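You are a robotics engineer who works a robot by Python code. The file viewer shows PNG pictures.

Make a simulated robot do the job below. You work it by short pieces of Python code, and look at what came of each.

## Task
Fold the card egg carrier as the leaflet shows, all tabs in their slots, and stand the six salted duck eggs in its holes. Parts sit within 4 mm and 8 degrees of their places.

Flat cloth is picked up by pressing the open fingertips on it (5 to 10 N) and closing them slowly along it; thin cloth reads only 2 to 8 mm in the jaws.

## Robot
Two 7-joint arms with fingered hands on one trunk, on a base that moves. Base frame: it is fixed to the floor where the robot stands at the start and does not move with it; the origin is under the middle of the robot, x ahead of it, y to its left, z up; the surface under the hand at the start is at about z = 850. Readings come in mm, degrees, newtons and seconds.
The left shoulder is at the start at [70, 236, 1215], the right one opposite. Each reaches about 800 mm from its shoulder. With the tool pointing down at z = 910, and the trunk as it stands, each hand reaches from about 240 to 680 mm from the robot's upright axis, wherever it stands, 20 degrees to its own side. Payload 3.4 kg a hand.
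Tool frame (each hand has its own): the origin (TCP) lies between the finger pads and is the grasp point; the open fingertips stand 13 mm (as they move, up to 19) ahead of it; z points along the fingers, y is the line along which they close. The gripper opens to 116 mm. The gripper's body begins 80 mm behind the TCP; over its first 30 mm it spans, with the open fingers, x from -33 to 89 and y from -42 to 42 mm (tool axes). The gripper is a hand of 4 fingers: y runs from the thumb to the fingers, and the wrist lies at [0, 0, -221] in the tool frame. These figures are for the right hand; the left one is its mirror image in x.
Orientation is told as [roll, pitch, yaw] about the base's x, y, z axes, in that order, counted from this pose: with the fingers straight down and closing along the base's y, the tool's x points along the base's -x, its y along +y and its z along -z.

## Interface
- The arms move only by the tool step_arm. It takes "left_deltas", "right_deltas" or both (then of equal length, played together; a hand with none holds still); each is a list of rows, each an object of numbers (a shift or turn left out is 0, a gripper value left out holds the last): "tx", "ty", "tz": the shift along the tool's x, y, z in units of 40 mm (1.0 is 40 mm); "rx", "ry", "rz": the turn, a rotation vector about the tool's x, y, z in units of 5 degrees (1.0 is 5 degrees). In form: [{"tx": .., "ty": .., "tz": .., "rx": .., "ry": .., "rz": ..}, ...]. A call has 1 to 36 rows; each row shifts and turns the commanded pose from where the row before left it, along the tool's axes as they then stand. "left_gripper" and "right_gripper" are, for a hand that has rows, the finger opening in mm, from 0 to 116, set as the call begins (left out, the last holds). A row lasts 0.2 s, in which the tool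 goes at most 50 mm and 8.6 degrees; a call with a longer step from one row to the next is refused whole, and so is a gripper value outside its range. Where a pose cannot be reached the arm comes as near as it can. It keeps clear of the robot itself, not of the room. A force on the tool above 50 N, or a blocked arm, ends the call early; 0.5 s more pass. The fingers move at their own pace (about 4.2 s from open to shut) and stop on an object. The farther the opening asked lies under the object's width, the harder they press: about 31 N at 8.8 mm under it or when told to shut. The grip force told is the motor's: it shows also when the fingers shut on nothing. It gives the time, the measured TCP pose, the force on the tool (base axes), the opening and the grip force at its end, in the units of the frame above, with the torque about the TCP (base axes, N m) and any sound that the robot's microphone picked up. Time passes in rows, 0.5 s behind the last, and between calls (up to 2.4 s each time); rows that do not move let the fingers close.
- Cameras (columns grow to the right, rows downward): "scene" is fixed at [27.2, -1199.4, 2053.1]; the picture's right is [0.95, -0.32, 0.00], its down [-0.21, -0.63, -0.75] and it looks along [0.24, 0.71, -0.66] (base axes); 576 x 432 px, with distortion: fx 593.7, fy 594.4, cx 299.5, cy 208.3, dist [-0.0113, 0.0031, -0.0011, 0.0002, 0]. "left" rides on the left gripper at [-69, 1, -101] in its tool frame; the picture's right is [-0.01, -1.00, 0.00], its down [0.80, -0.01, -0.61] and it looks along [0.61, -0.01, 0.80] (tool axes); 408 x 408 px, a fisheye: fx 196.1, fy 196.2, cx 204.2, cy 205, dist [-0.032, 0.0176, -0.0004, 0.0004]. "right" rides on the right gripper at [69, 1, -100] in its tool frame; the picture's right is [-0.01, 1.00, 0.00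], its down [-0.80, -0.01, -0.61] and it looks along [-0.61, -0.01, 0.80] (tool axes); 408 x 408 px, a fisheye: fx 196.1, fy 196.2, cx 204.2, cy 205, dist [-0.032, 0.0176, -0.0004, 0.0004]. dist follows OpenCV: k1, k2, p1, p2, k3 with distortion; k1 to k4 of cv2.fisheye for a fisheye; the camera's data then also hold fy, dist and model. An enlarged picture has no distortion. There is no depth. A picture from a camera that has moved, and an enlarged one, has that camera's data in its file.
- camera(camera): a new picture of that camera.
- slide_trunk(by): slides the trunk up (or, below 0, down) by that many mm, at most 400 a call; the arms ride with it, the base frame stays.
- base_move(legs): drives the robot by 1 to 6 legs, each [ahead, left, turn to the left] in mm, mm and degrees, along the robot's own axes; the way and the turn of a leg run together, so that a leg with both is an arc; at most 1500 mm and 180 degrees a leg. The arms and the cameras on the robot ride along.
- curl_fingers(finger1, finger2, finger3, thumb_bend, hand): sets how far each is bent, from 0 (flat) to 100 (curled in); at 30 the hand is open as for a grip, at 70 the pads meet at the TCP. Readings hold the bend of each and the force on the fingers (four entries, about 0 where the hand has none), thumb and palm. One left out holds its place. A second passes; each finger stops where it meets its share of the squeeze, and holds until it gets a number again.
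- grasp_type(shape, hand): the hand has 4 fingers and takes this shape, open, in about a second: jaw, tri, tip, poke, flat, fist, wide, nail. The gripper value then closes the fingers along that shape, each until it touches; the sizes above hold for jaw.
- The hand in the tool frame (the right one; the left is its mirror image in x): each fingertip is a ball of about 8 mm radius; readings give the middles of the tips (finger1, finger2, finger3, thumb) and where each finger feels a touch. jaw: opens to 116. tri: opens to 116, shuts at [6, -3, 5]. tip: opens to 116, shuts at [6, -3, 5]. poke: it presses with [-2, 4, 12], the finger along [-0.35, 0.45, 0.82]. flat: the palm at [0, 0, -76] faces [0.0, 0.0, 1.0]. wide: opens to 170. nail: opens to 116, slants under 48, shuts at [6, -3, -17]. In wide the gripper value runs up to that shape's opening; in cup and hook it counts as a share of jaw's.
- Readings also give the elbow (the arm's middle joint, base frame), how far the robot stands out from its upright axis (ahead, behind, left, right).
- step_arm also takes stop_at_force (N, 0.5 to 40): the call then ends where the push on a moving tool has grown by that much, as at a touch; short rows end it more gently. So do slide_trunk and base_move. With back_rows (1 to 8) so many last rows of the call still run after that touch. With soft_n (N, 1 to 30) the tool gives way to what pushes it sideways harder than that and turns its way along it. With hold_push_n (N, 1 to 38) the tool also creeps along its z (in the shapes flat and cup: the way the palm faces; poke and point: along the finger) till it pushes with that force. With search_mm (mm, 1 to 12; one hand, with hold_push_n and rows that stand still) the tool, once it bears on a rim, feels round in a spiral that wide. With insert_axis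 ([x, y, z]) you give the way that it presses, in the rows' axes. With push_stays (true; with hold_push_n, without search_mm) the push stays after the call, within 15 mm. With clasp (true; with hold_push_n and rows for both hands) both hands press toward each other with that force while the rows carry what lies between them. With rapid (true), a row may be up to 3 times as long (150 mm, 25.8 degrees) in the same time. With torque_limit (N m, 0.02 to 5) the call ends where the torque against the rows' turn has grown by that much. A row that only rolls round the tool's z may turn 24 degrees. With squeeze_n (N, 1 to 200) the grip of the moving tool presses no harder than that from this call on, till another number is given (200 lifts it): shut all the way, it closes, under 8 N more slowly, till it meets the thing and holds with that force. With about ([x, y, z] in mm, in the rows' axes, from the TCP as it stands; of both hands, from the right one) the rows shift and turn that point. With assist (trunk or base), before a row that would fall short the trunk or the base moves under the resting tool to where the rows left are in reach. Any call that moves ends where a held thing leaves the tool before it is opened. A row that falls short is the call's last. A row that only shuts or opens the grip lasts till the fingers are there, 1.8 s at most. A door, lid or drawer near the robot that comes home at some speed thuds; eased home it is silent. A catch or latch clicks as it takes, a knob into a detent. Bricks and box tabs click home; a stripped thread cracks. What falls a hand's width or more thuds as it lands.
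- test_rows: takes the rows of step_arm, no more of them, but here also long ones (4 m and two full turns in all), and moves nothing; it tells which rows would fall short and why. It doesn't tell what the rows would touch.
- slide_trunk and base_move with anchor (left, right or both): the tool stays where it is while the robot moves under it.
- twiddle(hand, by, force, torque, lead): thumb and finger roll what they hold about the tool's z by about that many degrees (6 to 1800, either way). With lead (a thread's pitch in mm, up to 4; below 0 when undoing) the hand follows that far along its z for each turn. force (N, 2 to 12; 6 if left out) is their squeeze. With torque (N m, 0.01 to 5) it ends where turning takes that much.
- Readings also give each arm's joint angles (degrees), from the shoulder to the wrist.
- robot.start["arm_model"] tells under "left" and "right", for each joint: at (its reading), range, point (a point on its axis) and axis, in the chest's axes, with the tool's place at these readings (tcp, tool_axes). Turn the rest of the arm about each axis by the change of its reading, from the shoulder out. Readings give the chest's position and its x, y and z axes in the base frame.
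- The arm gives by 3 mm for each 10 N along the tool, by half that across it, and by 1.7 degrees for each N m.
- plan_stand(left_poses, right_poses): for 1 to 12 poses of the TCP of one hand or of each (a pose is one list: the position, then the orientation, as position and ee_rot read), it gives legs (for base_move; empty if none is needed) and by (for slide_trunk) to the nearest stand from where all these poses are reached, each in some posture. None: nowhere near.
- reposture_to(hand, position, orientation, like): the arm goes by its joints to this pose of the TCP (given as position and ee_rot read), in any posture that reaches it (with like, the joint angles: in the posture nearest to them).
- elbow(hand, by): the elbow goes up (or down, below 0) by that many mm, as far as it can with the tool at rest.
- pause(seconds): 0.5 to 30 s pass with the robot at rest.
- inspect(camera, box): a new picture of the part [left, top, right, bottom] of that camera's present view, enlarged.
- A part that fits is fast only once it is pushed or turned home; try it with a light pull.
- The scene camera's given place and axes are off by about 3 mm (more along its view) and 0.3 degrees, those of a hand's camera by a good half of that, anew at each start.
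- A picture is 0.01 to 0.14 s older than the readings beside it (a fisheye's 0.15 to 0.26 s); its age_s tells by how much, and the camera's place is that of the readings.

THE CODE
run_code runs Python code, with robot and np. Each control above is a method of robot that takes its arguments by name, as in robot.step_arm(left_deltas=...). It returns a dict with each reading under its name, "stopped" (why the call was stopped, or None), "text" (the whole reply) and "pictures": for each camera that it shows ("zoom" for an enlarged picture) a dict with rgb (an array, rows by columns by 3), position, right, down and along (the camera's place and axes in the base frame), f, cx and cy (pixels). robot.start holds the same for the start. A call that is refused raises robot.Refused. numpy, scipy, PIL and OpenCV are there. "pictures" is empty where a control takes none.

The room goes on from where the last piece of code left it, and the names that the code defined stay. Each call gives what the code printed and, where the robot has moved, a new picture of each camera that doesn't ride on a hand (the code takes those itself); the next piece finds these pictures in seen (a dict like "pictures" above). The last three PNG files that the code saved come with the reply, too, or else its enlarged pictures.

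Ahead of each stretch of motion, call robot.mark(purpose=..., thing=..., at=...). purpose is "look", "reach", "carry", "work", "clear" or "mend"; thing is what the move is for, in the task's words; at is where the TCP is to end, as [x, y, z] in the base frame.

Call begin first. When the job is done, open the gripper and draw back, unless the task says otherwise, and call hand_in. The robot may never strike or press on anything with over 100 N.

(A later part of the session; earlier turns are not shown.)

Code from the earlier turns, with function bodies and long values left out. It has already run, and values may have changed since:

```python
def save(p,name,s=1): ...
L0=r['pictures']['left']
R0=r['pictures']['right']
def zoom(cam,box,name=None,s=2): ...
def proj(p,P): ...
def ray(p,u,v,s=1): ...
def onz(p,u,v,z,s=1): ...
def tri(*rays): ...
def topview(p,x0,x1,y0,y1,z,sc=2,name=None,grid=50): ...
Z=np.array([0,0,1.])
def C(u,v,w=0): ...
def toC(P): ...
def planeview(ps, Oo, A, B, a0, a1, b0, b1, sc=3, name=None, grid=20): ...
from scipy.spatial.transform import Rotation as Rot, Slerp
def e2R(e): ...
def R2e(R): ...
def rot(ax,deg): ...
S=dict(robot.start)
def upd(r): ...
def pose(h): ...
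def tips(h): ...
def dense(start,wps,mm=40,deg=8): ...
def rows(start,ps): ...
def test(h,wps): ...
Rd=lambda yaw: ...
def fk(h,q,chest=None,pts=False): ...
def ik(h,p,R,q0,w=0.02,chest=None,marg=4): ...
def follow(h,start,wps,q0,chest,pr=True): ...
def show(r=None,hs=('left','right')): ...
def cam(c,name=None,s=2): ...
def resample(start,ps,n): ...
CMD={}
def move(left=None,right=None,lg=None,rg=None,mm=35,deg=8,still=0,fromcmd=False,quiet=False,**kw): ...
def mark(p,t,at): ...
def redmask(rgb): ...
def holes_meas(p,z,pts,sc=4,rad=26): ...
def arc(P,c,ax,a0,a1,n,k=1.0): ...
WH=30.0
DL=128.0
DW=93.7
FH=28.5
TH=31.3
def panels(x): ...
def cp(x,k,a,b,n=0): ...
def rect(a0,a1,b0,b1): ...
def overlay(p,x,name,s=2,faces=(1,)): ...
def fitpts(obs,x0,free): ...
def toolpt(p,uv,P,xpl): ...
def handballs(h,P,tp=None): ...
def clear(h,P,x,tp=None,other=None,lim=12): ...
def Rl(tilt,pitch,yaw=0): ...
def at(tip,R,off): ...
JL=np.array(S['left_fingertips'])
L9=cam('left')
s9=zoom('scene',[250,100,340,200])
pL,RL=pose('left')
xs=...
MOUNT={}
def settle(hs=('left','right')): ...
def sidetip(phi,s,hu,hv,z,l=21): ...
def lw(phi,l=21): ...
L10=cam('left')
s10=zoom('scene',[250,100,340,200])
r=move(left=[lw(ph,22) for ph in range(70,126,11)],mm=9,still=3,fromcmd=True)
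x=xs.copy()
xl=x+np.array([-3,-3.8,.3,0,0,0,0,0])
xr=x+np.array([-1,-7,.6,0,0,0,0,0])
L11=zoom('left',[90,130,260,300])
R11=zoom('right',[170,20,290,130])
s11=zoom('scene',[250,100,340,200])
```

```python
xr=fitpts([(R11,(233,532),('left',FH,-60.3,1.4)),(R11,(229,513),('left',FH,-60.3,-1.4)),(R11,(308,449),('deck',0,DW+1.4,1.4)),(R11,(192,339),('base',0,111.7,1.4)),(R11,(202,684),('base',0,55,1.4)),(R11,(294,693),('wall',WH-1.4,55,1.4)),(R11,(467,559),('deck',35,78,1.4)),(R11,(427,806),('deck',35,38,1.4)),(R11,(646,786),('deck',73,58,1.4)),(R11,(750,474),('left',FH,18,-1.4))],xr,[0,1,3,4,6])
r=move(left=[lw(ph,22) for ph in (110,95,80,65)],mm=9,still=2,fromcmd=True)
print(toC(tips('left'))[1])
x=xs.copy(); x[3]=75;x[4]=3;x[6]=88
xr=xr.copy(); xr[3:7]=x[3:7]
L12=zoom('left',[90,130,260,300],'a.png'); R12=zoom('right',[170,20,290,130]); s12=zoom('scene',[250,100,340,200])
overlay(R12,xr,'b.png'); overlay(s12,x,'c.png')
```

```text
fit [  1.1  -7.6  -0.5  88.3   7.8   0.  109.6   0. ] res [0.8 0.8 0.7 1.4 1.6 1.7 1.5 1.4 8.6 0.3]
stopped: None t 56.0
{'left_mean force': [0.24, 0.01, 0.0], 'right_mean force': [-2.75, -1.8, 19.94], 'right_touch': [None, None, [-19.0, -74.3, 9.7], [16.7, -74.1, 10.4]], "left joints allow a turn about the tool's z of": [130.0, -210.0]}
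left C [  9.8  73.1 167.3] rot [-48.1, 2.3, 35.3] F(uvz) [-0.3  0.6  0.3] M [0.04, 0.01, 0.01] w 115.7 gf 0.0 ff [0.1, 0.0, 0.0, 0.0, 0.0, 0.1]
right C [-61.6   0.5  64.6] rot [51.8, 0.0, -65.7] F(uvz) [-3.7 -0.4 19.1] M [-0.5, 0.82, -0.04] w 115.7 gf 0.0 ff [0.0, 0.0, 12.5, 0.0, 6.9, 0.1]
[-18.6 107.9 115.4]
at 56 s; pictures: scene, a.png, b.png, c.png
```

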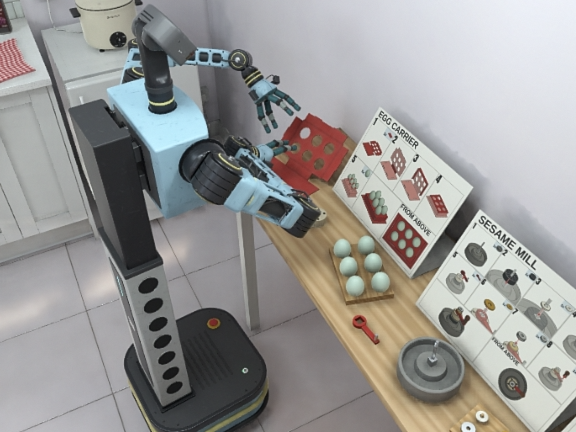

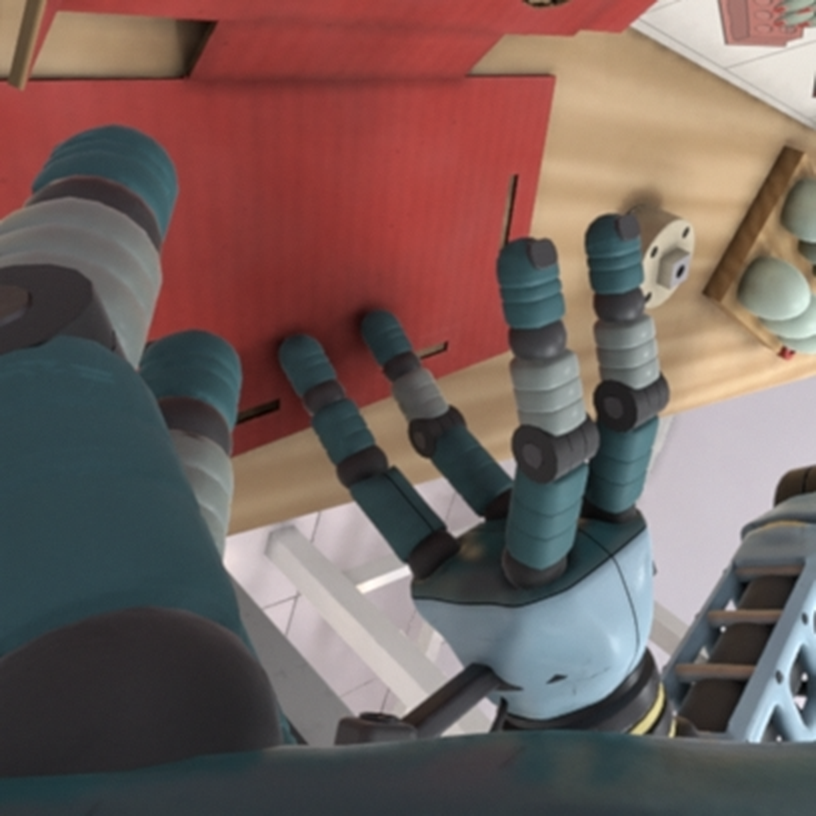

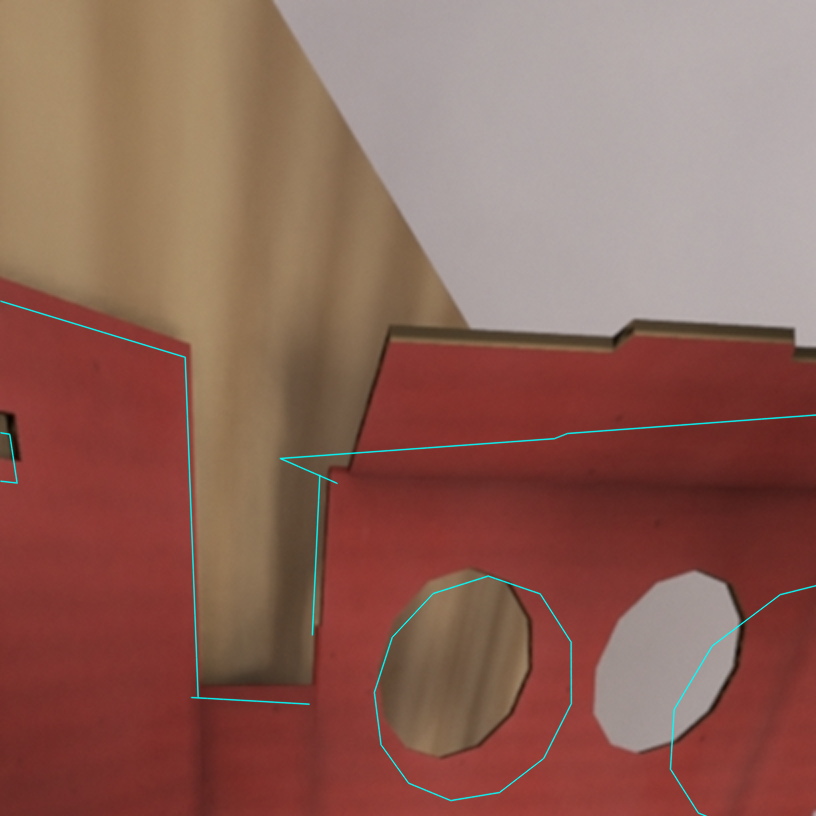

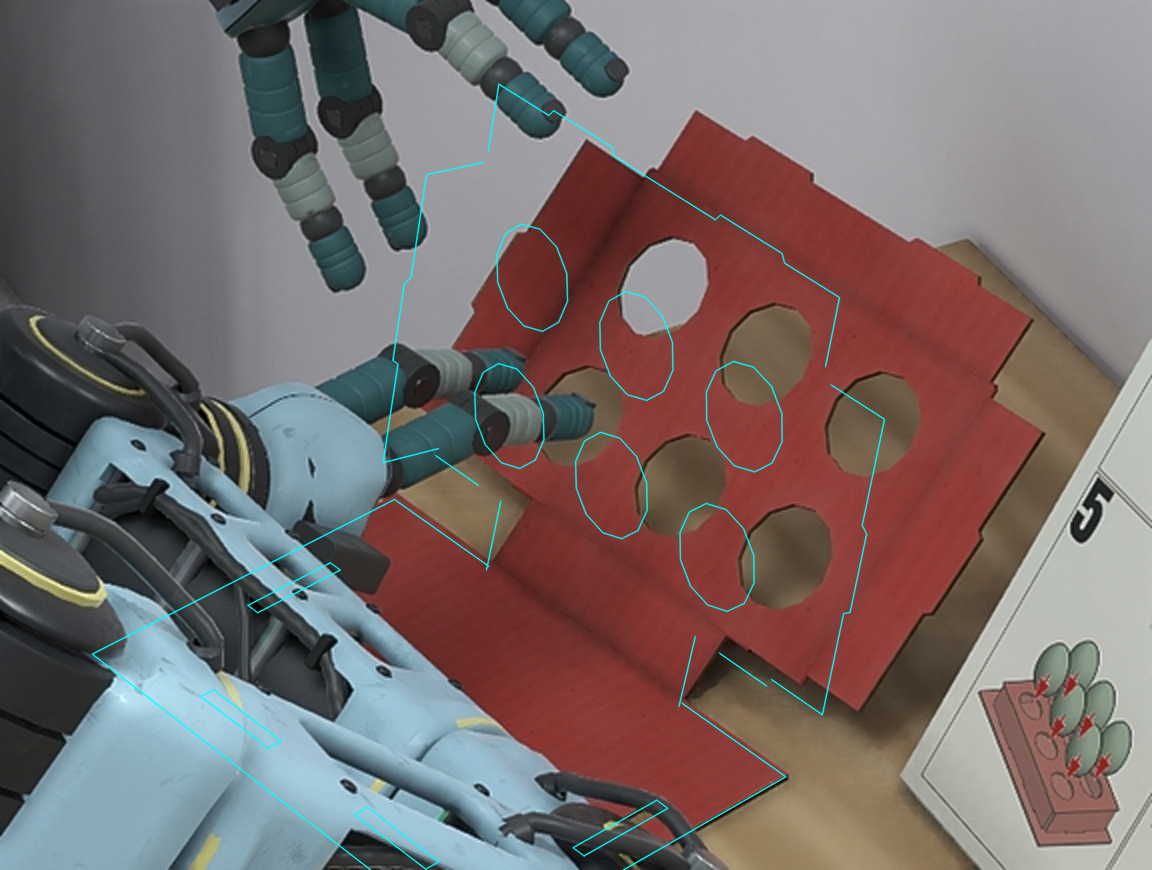

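```python
xs=fitpts([(s12,(787,778),('base',0,-111.7,1.4)),(s12,(724,638),('wall',WH,-55,1.4)),(s12,(858,710),('right',FH,-60.3,1.4)),(s12,(1043,433),('right',FH,60.3,1.4)),(s12,(1031,319),('front',FH,-91,1.4)),(s12,(696,111),('front',FH,91,1.4)),(s12,(586,141),('left',FH,60.3,1.4)),(s12,(488,568),('base',0,55,1.4)),(s12,(526,501),('wall',WH,55,1.4))],x,[0,1,2,3,4,6])
xr=fitpts([(R12,(391,339),('left',FH,-60.3,1.4)),(R12,(389,326),('left',FH,-60.3,-1.4)),(R12,(331,467),('deck',0,DW+1.4,1.4)),(R12,(190,345),('base',0,111.7,1.4)),(R12,(199,684),('base',0,55,1.4)),(R12,(313,685),('wall',WH-1.4,55,1.4)),(R12,(468,570),('deck',35,78,1.4)),(R12,(441,758),('deck',35,38,1.4)),(R12,(696,570),('deck',93,78,1.4)),(R12,(640,754),('deck',93,38,1.4)),(R12,(794,329),('left',TH,16,-1.4))],xs,[0,1,2,3,4,6])
print(r['text'])
```

```text
fit [ 3.6  0.3 -1.  46.6 -4.1  0.  52.5  0. ] res [0.9 1.2 1.4 0.3 0.3 1.6 1.  1.3 1.2]
fit [ 1.4 -5.6 -1.3 41.5  1.5  0.  55.2  0. ] res [0.2 0.3 0.3 0.2 0.6 0.2 0.6 0.1 0.4 0.3 0.2]
time_s: 56.0
left_position: [475.0, 323.8, 1019.3]
left_ee_rot: [-48.1, 2.3, 35.3]
left_contact_force: [-0.5, 0.4, 0.3]
left_mean force: [0.24, 0.01, 0.0]
left_moment: [0.04, 0.01, 0.01]
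left_grip_width: 115.7
left_grip_force: 0.0
left_shape: jaw
left_bend: [30.0, 30.0, 30.0, 27.0]
left_finger forces: [0.1, 0.0, 0.0, 0.0, 0.0, 0.1]
left_fingertips: [[-18.9, 66.1, 5.1], [18.9, 65.8, 5.6], [19.6, -65.7, 4.7], [-19.0, -66.0, 5.2]]
left_joint angles: [65.4, 71.4, -71.1, 114.0, -69.3, 49.0, -38.4]
left_elbow: [100.1, 571.6, 1174.6]
right_position: [439.3, 228.5, 916.6]
right_ee_rot: [51.8, 0.0, -65.7]
right_contact_force: [-3.2, -1.9, 19.1]
right_mean force: [-2.75, -1.8, 19.94]
right_moment: [-0.5, 0.82, -0.04]
right_grip_width: 115.7
right_grip_force: 0.0
right_shape: jaw
right_bend: [30.0, 30.0, 30.0, 30.0]
right_finger forces: [0.0, 0.0, 12.5, 0.0, 6.9, 0.1]
right_fingertips: [[19.4, 65.9, 3.4], [-18.7, 67.3, 5.0], [-18.7, -66.1, 4.9], [19.1, -65.9, 4.6]]
right_touch: [-, -, [-19.0, -74.3, 9.7], [16.7, -74.1, 10.4]]
right_joint angles: [46.3, 11.3, -89.3, 113.7, -4.9, -94.7, 82.4]
right_elbow: [382.5, -128.1, 1027.0]
left joints allow a turn about the tool's z of: [130.0, -210.0]
trunk travel left (down, up): [-722.0, 218.0]
robot x, y, heading: [52.5, 55.6, 14.7]
stands out: [539.0, 263.0, 557.0, 316.0]
chest position: [54.6, 56.2, 1214.7]
chest axes: [[0.9672, 0.254, 0.0002], [-0.254, 0.9672, -0.0008], [-0.0004, 0.0008, 1.0]]
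at 56 s; pictures: none, as the robot has not moved
```

```python
X=np.array([0,-3,-1,44,-1,0,54,0.])
def jaw(w): d=w/2+8; return np.array([[-19,d,6],[19,d,6],[19,-d,6],[-19,-d,6.]])
def lp(a,nf,w,x=None,s=70,tilt=86):
    x=X if x is None else x
    R=Rl(tilt,x[3]+x[4],0); return at(cp(x,'deck',s,DW-a,nf),R,[0,-(w/2+8),6])
settle()
w=[(C(25,115,140),Rl(65,20,5)),lp(-42,15,22)]
oth=handballs('right',pose('right'))
ps=dense(pose('left'),w,8,4)
for i,P in enumerate(ps): print(i,clear('left',P,X,jaw(max(22,116-5.5*(i+1))),oth,20))
for P in (lp(-3,15,22),lp(14,15,12)): print(clear('left',P,X,jaw(22),oth,25))
test('left',w+[lp(14,15,12)])
```

```text
0 
1 
2 
3 
4 left:f1_d0.0 19.2
5 left:f1_d0.0 18.0
6 left:f1_d0.0 17.7
7 left:f1_d0.0 18.3
8 left:f1_d0.0 14.9
9 left:f1_d0.0 12.7
10 left:f1_d0.0 11.9
11 left:f2_d0.0 10.2
12 left:f2_d0.0 10.1
13 left:f2_d0.0 11.8
14 left:f2_d0.0 15.0
15 left:f4_d0.0 13.2
16 left:f4_d0.0 9.1
17 left:f3_d0.0 9.3
18 left:f3_d0.0 11.4 table:f2_d1.0 17.7
19 left:f3_d0.0 16.1 table:f2_d1.0 11.1
deck:f3_d0.0 5.8 left:f3_d0.4 -7.9 table:f2_d1.0 11.1
deck:f1_d0.0 8.5 left:f4_d0.6 5.8 table:f2_d1.0 14.7
left every row is in reach
left fingertips at the last pose, as now bent (base frame): [[583.0, 383.0, 885.0], [557.0, 372.0, 859.0], [479.0, 327.0, 956.0], [504.0, 338.0, 982.0]]
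at 56 s; pictures: scene
```

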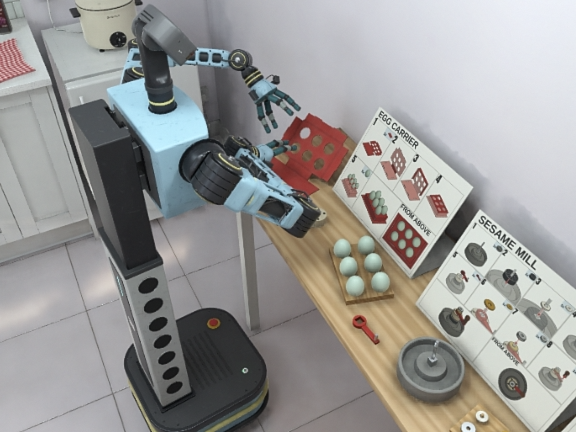

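```python
def lp(a,nf,w,x=None,s=66,tilt=86):
    x=X if x is None else x
    R=Rl(tilt,x[3]+x[4],0); return at(cp(x,'deck',s,DW-a,nf),R,[0,-(w/2+8),6])
w=[(C(28,135,135),Rl(66,21,5)),lp(-40,16,22)]
mark('reach','card egg carrier (left flap)',w[-1][0])
r=move(left=w,mm=10,deg=4,lg=22,squeeze_n=20,still=2); settle()
def dk(P,x=None):
    o,A,B,N=panels(X if x is None else x)['deck']; d=np.asarray(P)-o; return np.stack([d@A,d@B,d@N],-1)
print(dk(tips('left')),S['left_fingertips'])
L13=cam('left'); overlay(L13,X,'a.png'); z13=zoom('left',[140,110,270,240]); overlay(z13,X,'b.png'); zoom('right',[170,0,310,130],'c.png');
```

```text
stopped: None t 60.8
{'left_mean force': [-0.03, 0.15, -0.07], 'right_mean force': [-4.05, 0.06, 19.02], 'right_touch': [None, None, [-19.4, -72.7, 10.4], [19.1, -74.4, 10.4]], "left joints allow a turn about the tool's z of": [20.0, -350.0]}
left C [ 76.2 140.   62.3] rot [-85.7, -43.0, 23.8] F(uvz) [0.5 0.7 0.7] M [0.05, 0.01, 0.01] w 21.5 gf 0.1 ff [0.0, 0.0, 0.0, 0.1, 0.1, 0.0]
right C [-62.6   2.2  64.6] rot [51.7, 0.0, -66.1] F(uvz) [-5.1  1.6 19.2] M [-0.47, 0.88, -0.13] w 115.6 gf 0.1 ff [0.0, 0.0, 14.1, 0.1, 4.9, 0.0]
[[ 82.1 140.7 -23.4]
 [ 44.8 140.3 -24.1]
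 [ 45.3 137.   14.8]
 [ 82.8 137.6  15.4]] [[-18.5, 19.1, 4.9], [18.8, 19.9, 5.1], [18.5, -19.2, 5.1], [-19.0, -19.9, 4.8]]
at 61 s; pictures: scene, a.png, b.png, c.png
```

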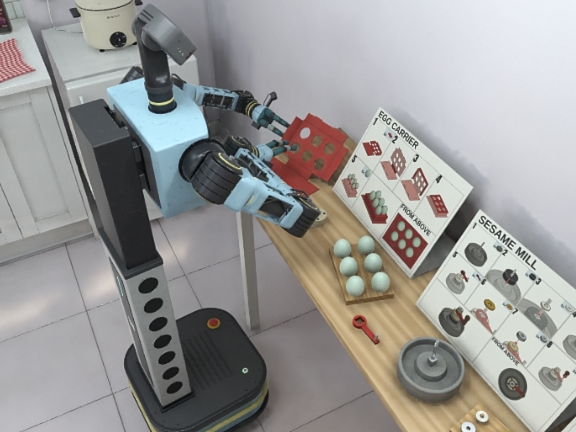

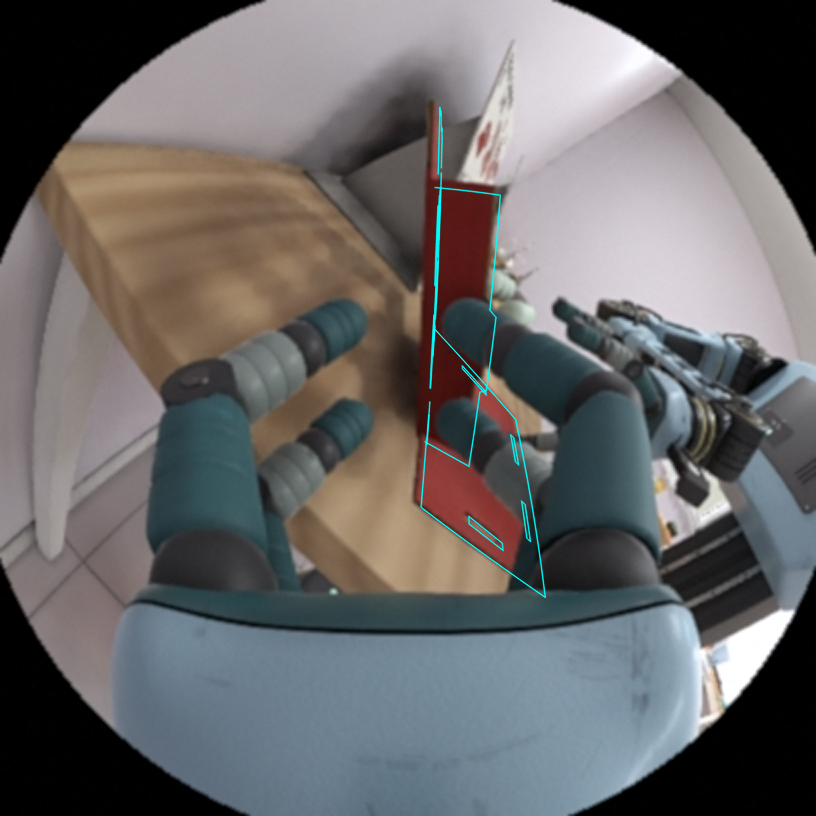

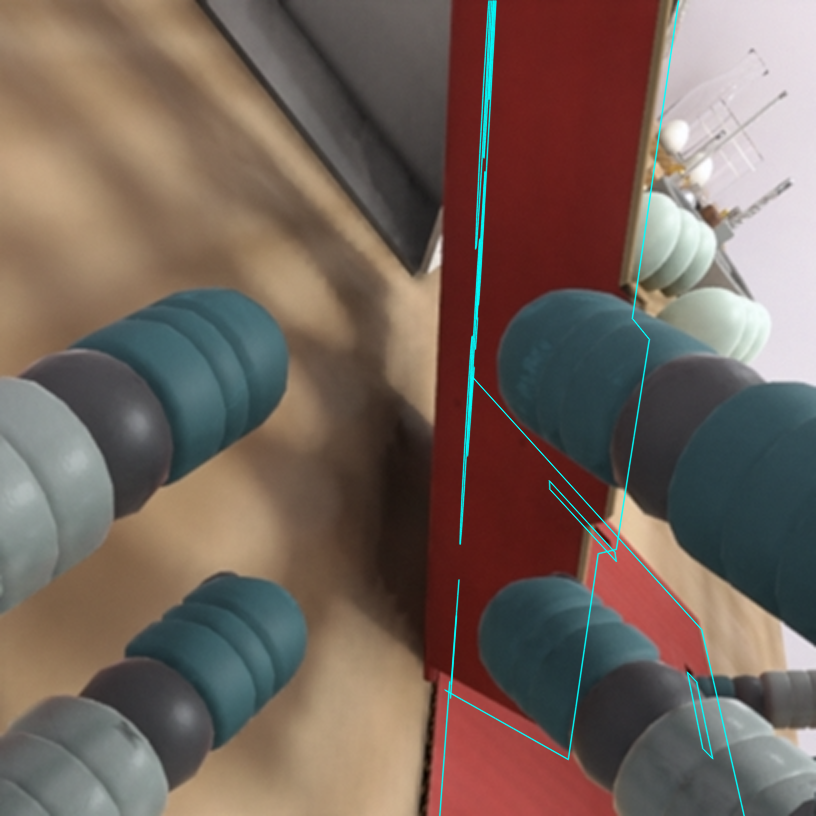

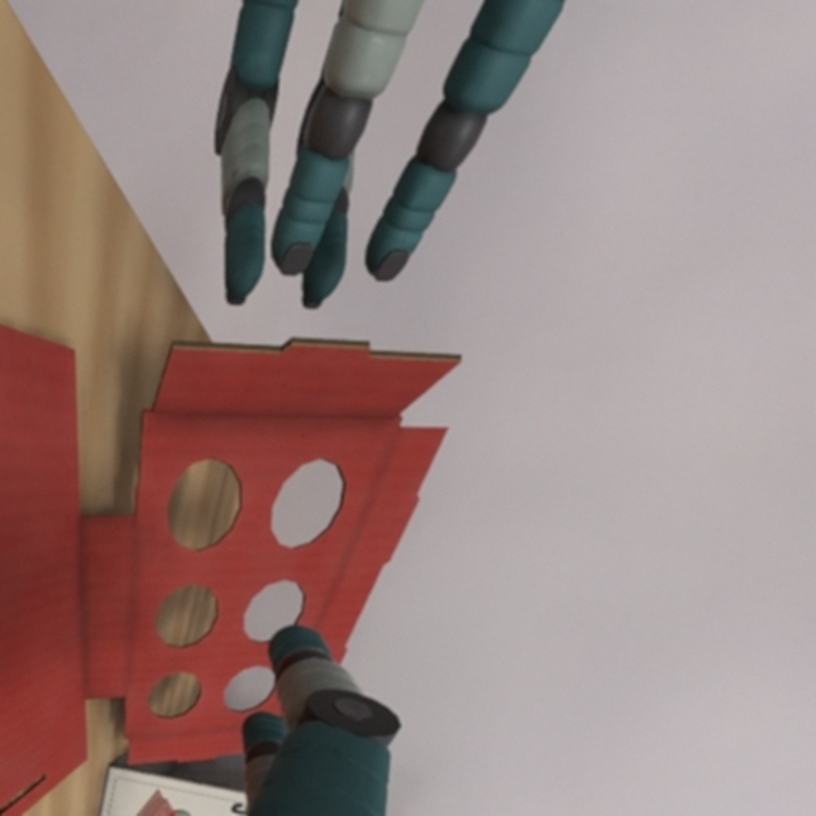

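```python
mark('work','card egg carrier (crease the left flap)',lp(11,18,14)[0])
r=move(left=[lp(-27,12,22),lp(-20,15,22),lp(-14,19,22),lp(-8,21,22),lp(0,21,22)],mm=6,still=1); settle()
print(dk(tips('left')))
z13=zoom('left',[140,70,280,240],'b.png'); R14=zoom('right',[170,0,310,130],'c.png');
```

```text
stopped: None t 63.9
{'left_touch': [None, None, [22.6, -22.2, 13.1], [-13.5, -20.1, 13.7]], 'right_touch': [None, None, [-19.0, -73.9, 9.1], [17.0, -73.2, 9.3]], "left joints allow a turn about the tool's z of": [20.0, -350.0]}
left C [70.7 96.5 69.2] rot [-86.5, -43.3, 24.1] F(uvz) [0.2 2.7 0.6] M [-0.01, 0.0, -0.06] w 21.7 gf 0.0 ff [0.0, 0.0, 2.2, 0.0, 0.8, 0.1]
right C [-61.2   1.8  64.1] rot [51.9, 0.2, -65.9] F(uvz) [-2.1  0.7 16.9] M [-0.3, 0.84, 0.06] w 114.5 gf 0.1 ff [0.0, 0.0, 5.7, 0.1, 12.4, 0.0]
[[ 84.6  97.2 -16.2]
 [ 47.3  96.6 -17.2]
 [ 46.7  93.9  22.5]
 [ 85.   94.3  22.6]]
at 64 s; pictures: scene, b.png, c.png
```

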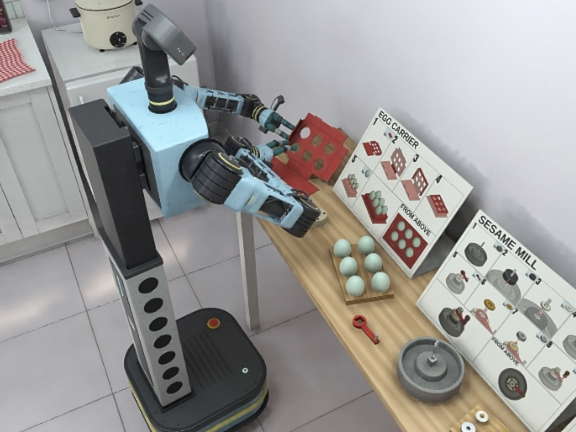

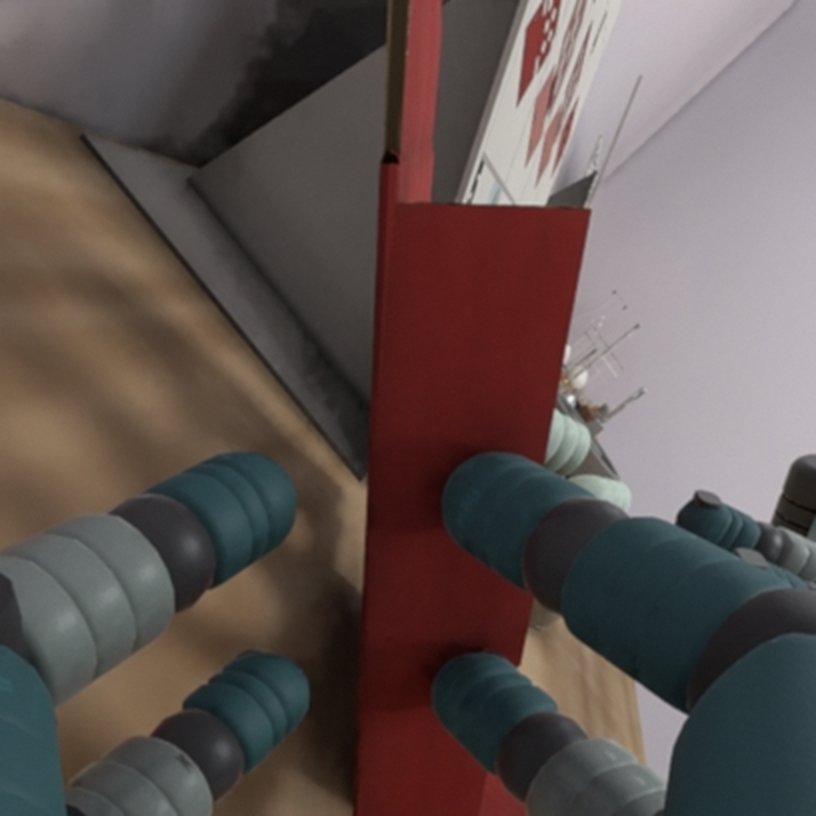

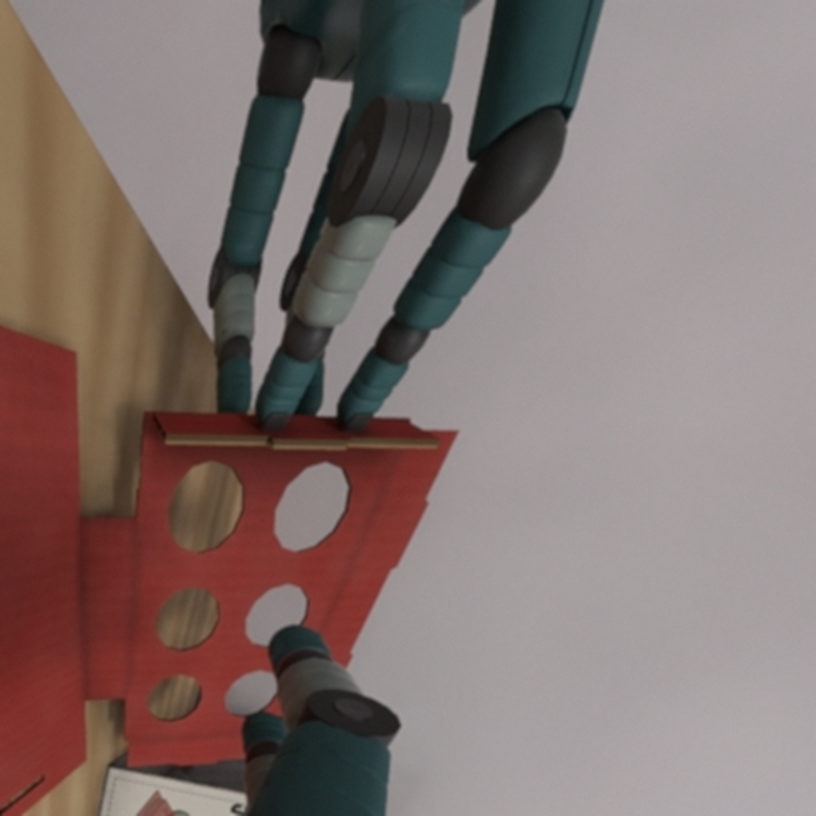

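```python
r=move(left=[lp(5,18,14),lp(12,18,14)],mm=3,lg=14,still=2); settle()
print(dk(tips('left')))
x=xr.copy(); x[3]=43;x[4]=2; x[6]=143
z15=zoom('left',[140,70,280,240],'b.png'); R15=zoom('right',[200,40,280,110]); overlay(R15,x,'c.png')
```

```text
stopped: stopped in row 3 (left hand): the held thing left the tool; the commanded pose is now the measured one t 65.2
{'left_touch': [None, None, [23.4, -17.1, 13.9], None], 'right_touch': [None, None, [-15.2, -74.8, 8.5], [21.2, -75.0, 8.6]], "left joints allow a turn about the tool's z of": [20.0, -350.0], 'stopped in row 3 (left hand)': 'the held thing left the tool; the commanded pose is now the measured one'}
left C [74.2 91.3 68. ] rot [-85.9, -43.0, 24.3] F(uvz) [ 1.1  2.6 -1.5] M [0.02, 0.0, -0.05] w 13.8 gf 0.0 ff [0.1, 0.1, 1.5, 0.0, 0.0, 0.0]
right C [-58.3  -1.4  65. ] rot [51.4, -0.6, -65.9] F(uvz) [ 1.9 -3.1  5.8] M [-0.18, 0.16, 0.03] w 114.9 gf 0.1 ff [0.0, 0.0, 4.3, 0.0, 2.6, 0.0]
[[ 86.7  92.  -13.5]
 [ 48.9  90.7 -13.8]
 [ 49.7  88.   16.9]
 [ 86.9  87.5  17.5]]
at 66 s; pictures: scene, b.png, c.png
```

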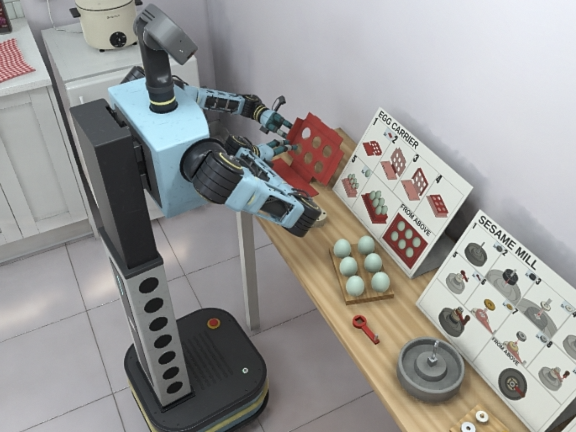

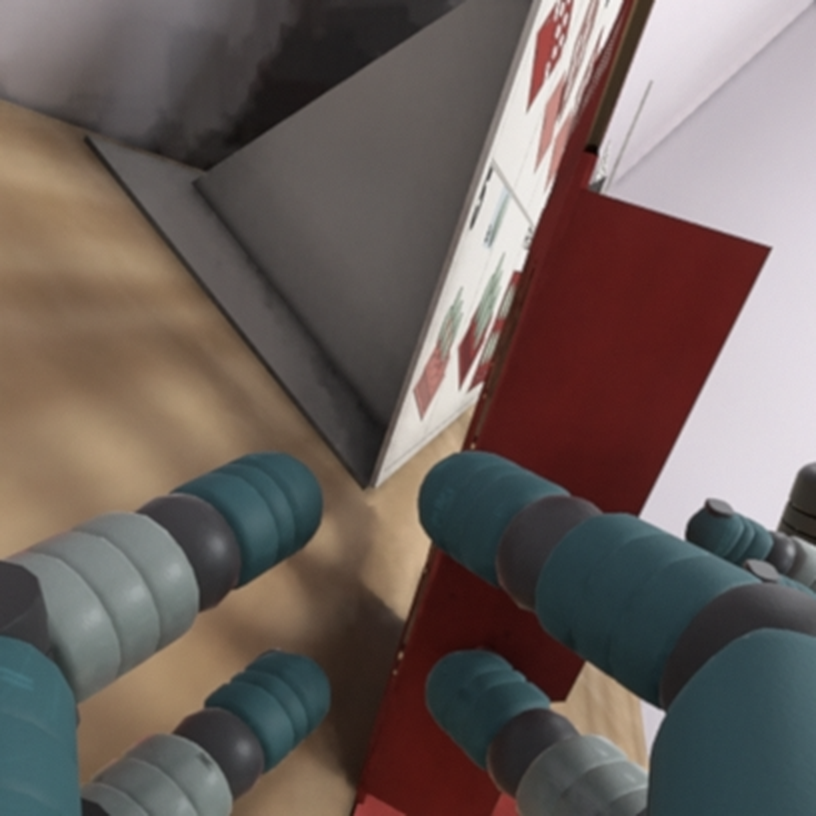

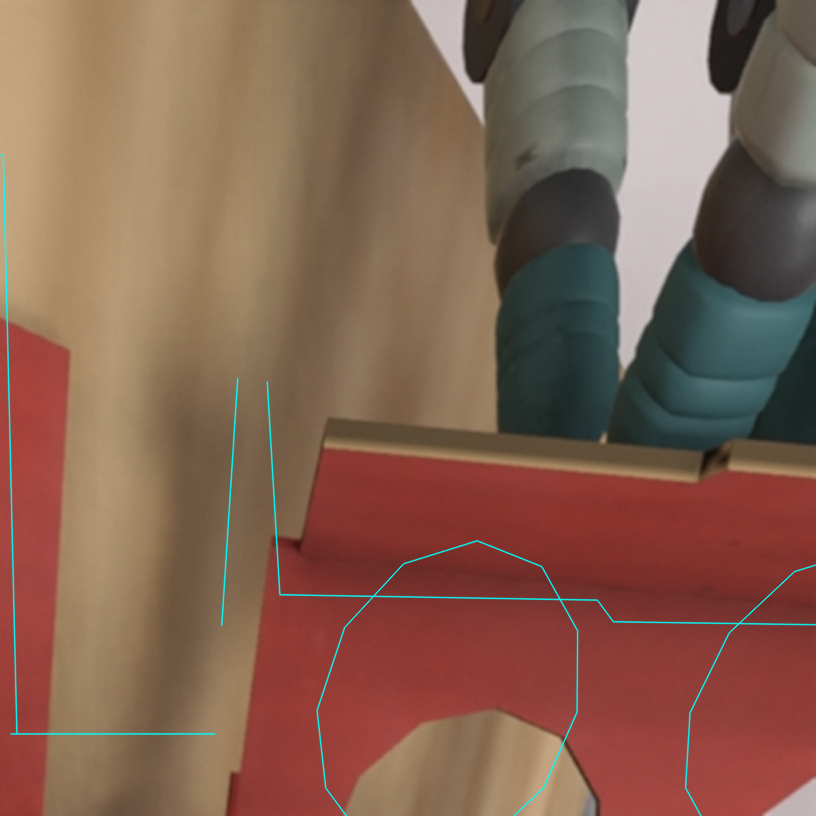

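```python
L16=cam('left'); R16=cam('right'); s16=zoom('scene',[260,100,360,205])
x=X.copy(); x[:]=[2,-13,-6,52,8,0,75,0]
overlay(L16,x,'a.png'); overlay(R16,x+np.array([1,-3,0,0,0,0,0,0]),'b.png'); overlay(s16,x+np.array([3,3.5,0,0,0,0,0,0]),'c.png')
print(r['text'])
```

```text
time_s: 65.2
left_position: [526.4, 366.6, 920.0]
left_ee_rot: [-85.9, -43.0, 24.3]
left_contact_force: [0.0, 2.8, -1.5]
left_moment: [0.02, 0.0, -0.05]
left_grip_width: 13.8
left_grip_force: 0.0
left_shape: jaw
left_bend: [65.0, 65.0, 64.0, 65.0]
left_finger forces: [0.1, 0.1, 1.5, 0.0, 0.0, 0.0]
left_fingertips: [[-18.8, 14.7, 4.1], [19.0, 15.0, 4.8], [18.4, -15.8, 4.9], [-18.8, -16.6, 5.8]]
left_touch: [-, -, [23.4, -17.1, 13.9], -]
left_joint angles: [38.9, 46.8, -58.8, 61.5, -18.8, 68.0, -157.0]
left_elbow: [153.0, 513.3, 1065.5]
right_position: [443.0, 228.1, 917.0]
right_ee_rot: [51.4, -0.6, -65.9]
right_contact_force: [3.0, -2.1, 5.8]
right_moment: [-0.18, 0.16, 0.03]
right_grip_width: 114.9
right_grip_force: 0.1
right_shape: jaw
right_bend: [30.0, 30.0, 28.0, 31.0]
right_finger forces: [0.0, 0.0, 4.3, 0.0, 2.6, 0.0]
right_fingertips: [[19.4, 65.9, 3.4], [-18.7, 67.3, 5.0], [-18.9, -67.3, 3.0], [18.7, -67.4, 3.7]]
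right_touch: [-, -, [-15.2, -74.8, 8.5], [21.2, -75.0, 8.6]]
right_joint angles: [46.5, 11.1, -89.1, 113.7, -4.5, -95.5, 81.8]
right_elbow: [383.1, -127.7, 1026.9]
left joints allow a turn about the tool's z of: [20.0, -350.0]
trunk travel left (down, up): [-722.0, 218.0]
robot x, y, heading: [52.5, 55.6, 14.7]
stands out: [585.0, 263.0, 492.0, 315.0]
chest position: [57.5, 57.5, 1214.8]
chest axes: [[0.9673, 0.2538, -0.0026], [-0.2538, 0.9673, -0.0013], [0.0022, 0.0019, 1.0]]
stopped in row 3 (left hand): the held thing left the tool; the commanded pose is now the measured one
at 66 s; pictures: a.png, b.png, c.png
```

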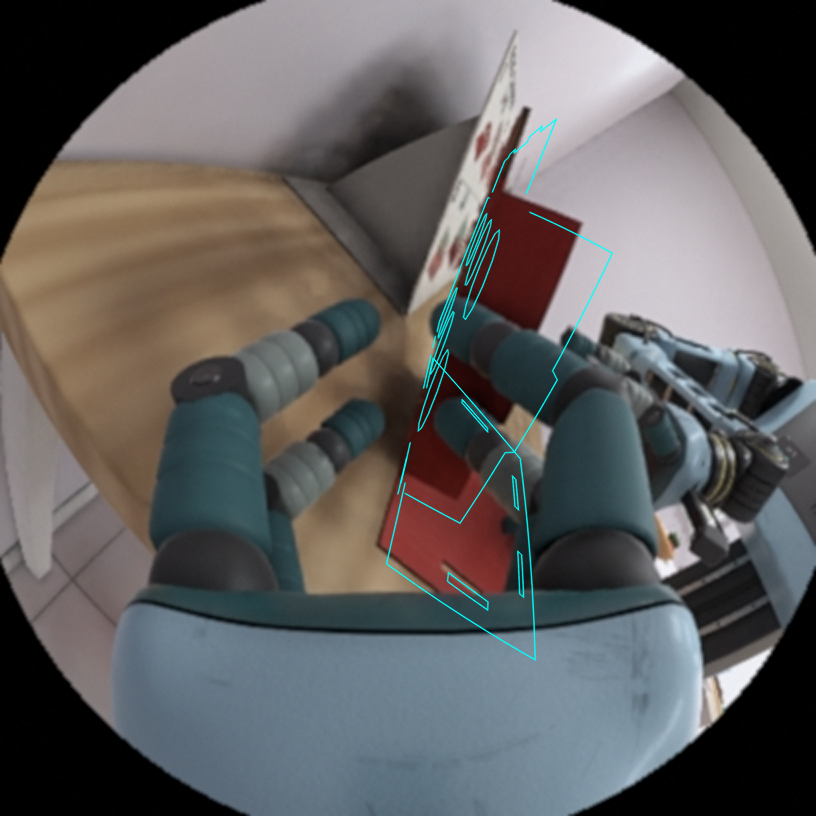

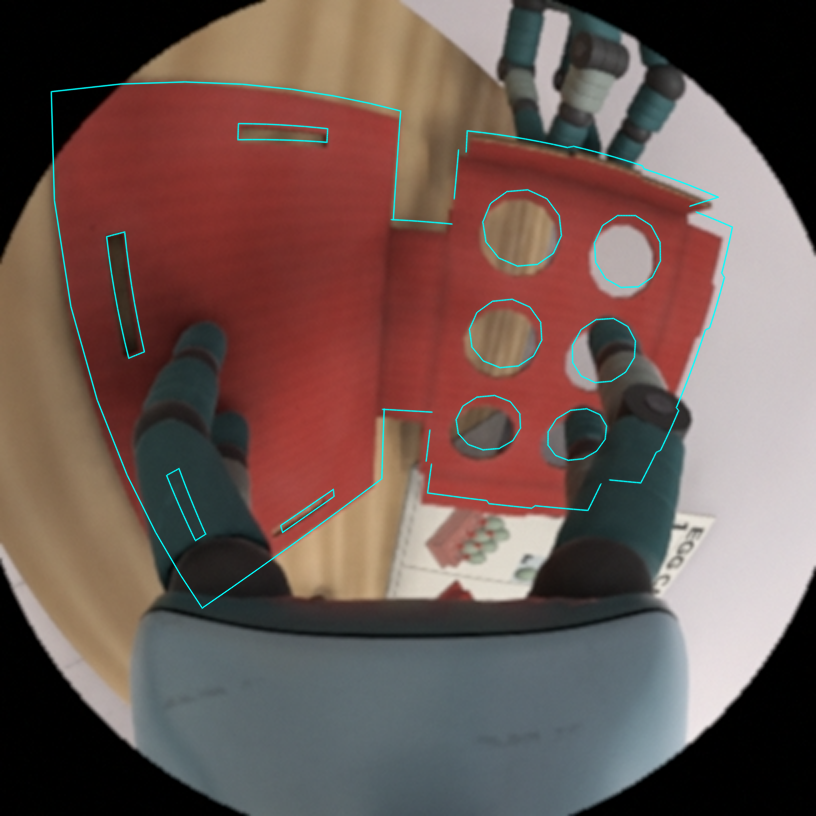

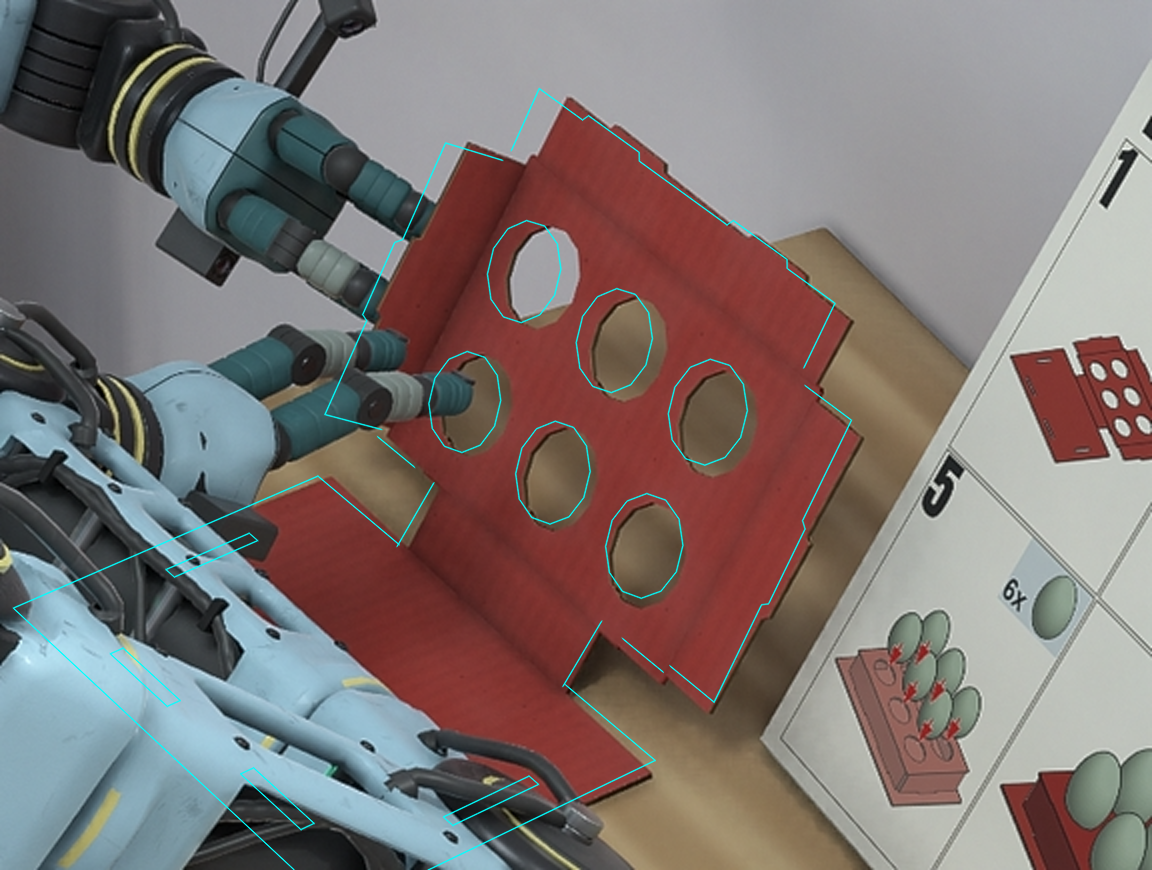

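```python
pr,Rr=pose('right')
mark('mend','card egg carrier (hold its base down)',pr-3*Z)
r=move(right=[],still=6,hold_push_n=28,push_stays=True,insert_axis=[float(a) for a in Rr.T@(-Z)]); settle()
print(toC(tips('right')),toC(tips('left')))
L16=cam('left','a.png'); R16=cam('right','b.png'); z16=zoom('left',[160,70,330,300],'c.png')
```

```text
stopped: None t 67.7
{'left_mean force': [0.22, 1.16, 0.14], 'left_touch': [None, None, [23.1, -15.0, 12.9], None], 'right_mean force': [-2.83, -4.84, 21.92], 'right_still pressing with': 28, 'right_touch': [None, None, [-15.2, -72.3, 11.4], [20.3, -71.0, 11.6]], "right joints allow a turn about the tool's z of": [130.0, -240.0]}
left C [70.3 90.8 70. ] rot [-85.8, -43.0, 24.3] F(uvz) [-0.   0.7  0.8] M [-0.01, 0.05, -0.01] w 13.5 gf 0.0 ff [0.0, 0.0, 1.3, 0.0, 0.1, 0.0]
right C [-64.1   0.8  62.5] rot [50.2, -0.6, -65.7] F(uvz) [-3.8 -3.7 29.7] M [-0.85, 1.1, -0.01] w 115.7 gf 0.1 ff [0.0, 0.1, 19.7, 0.0, 10.3, 0.0]
[[ -20.    20.6  109.4]
 [ -17.7  -17.5  109.8]
 [-100.9  -18.9    8.5]
 [-100.9   18.7    8.3]] [[92.9 86.6 71.3]
 [65.5 85.8 45.3]
 [45.9 84.  66.5]
 [72.7 83.9 93.6]]
at 68 s; pictures: scene, a.png, b.png, c.png
```

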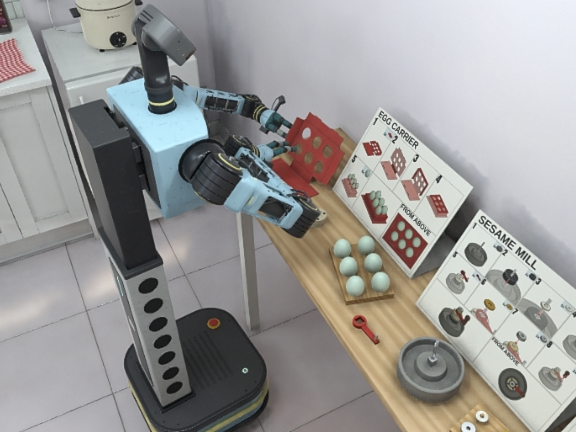

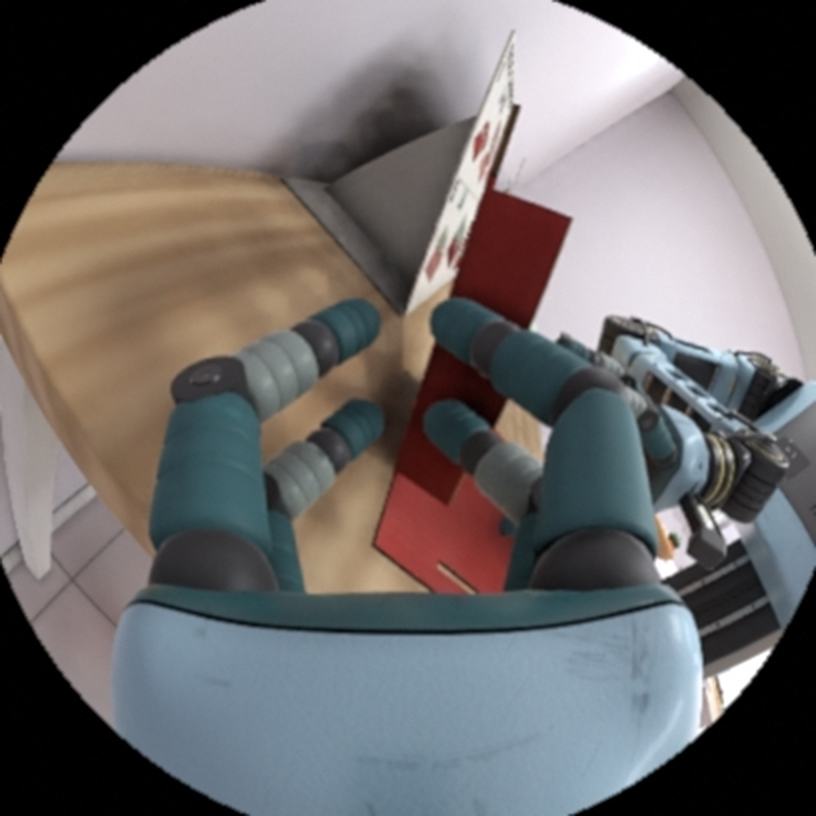

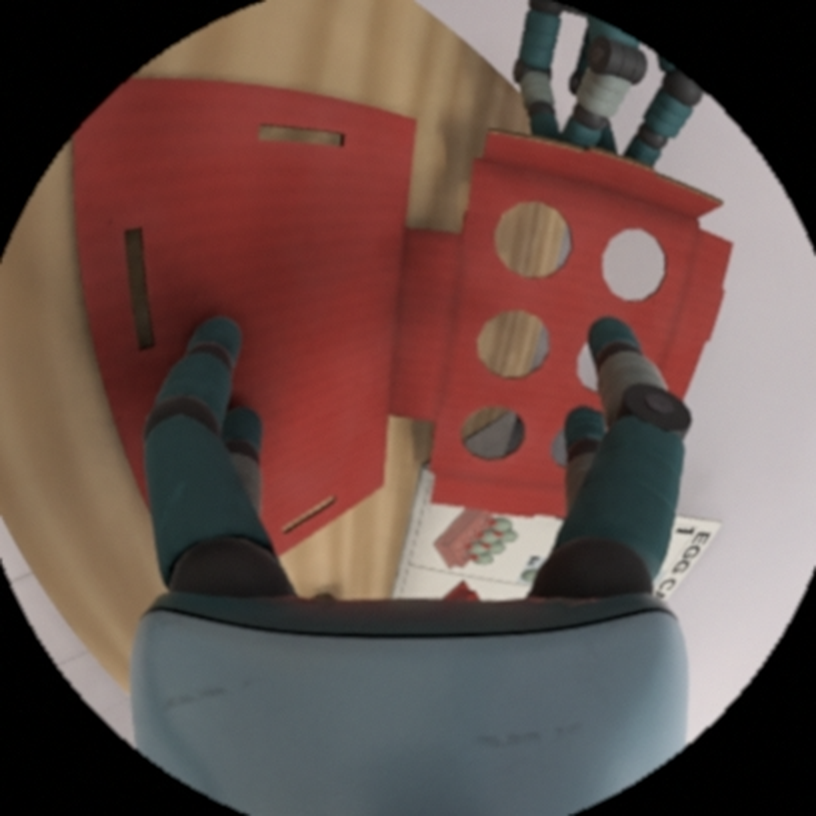

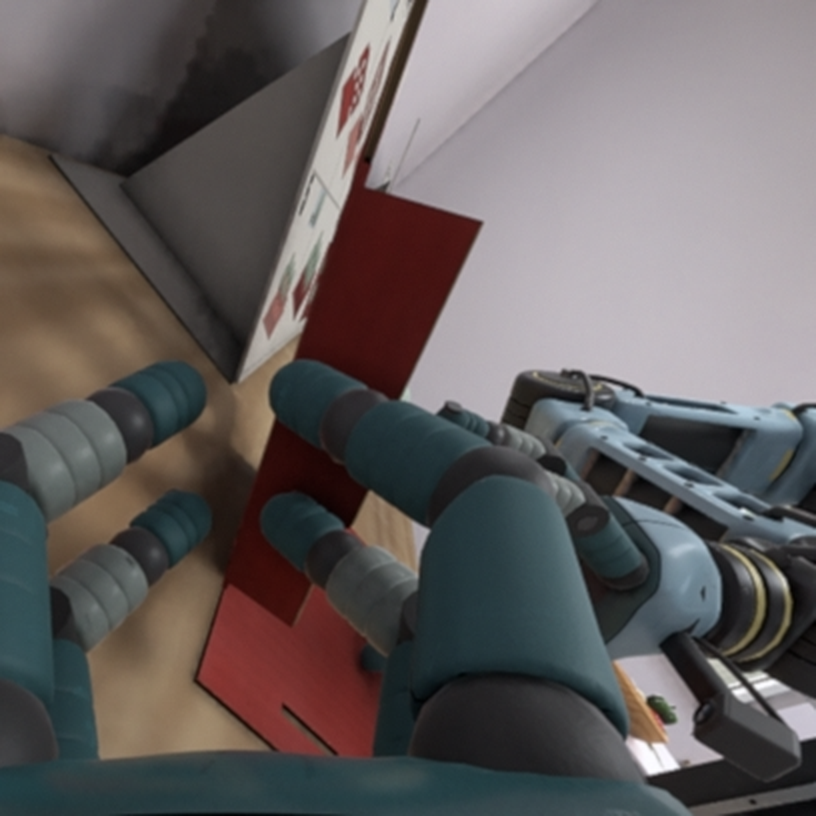

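```python
x=np.array([2,-17,-7,50,7,0,70,0.])
xr=fitpts([(R16,(416,120),('base',0,111.7,1.4)),(R16,(405,227),('base',0,55,1.4)),(R16,(383,487),('base',0,-111.7,1.4)),(R16,(125,231),('base',-131,65,1.4)),(R16,(139,349),('base',-131,25,1.4)),(R16,(344,133),('base',-44,96.7,1.4)),(R16,(489,131),('left',FH,-60.3,1.4)),(R16,(723,203),('left',FH,60.3,1.4)),(R16,(731,242),('front',FH,91,1.4)),(R16,(533,240),('deck',35,58,1.4)),(R16,(634,265),('deck',93,58,1.4)),(R16,(493,432),('deck',35,-58,1.4)),(R16,(431,501),('right',FH,-60.3,1.4)),(R16,(462,232),('wall',WH-1.4,55,1.4))],x,[0,1,2,3,4,6])
xl=fitpts([(z16,(196,680),('base',0,111.7,1.4)),(z16,(482,222),('left',FH,60.3,-1.4)),(z16,(293,625),('left',FH,-60.3,-1.4)),(z16,(367,190),('left',1.4,60.3,-1.4)),(z16,(228,583),('left',1.4,-60.3,-1.4)),(z16,(368,160),('deck',DL,DW,0))],xr,[0,1,3,4,6])
print(dk(tips('left'),xl),dk(tips('left'),xr))
```

```text
fit [  0.  -21.2  -8.2  47.7   9.3   0.   63.    0. ] res [1.1 1.  1.5 1.7 1.4 0.8 0.5 1.  0.5 0.5 0.2 0.6 0.5 0.7]
fit [  2.4 -20.6  -8.2  56.6   0.6   0.   69.2   0. ] res [0.6 0.8 0.4 1.1 0.4 0.9]
[[ 70.5 118.9 -23.2]
 [ 34.  114.3 -14.6]
 [ 41.5 109.7  12.9]
 [ 78.6 113.5   5.2]] [[ 72.3 119.9 -20.2]
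 [ 35.7 115.3 -11.7]
 [ 43.  110.7  15.9]
 [ 80.2 114.5   8.3]]
at 68 s; pictures: none, as the robot has not moved
```

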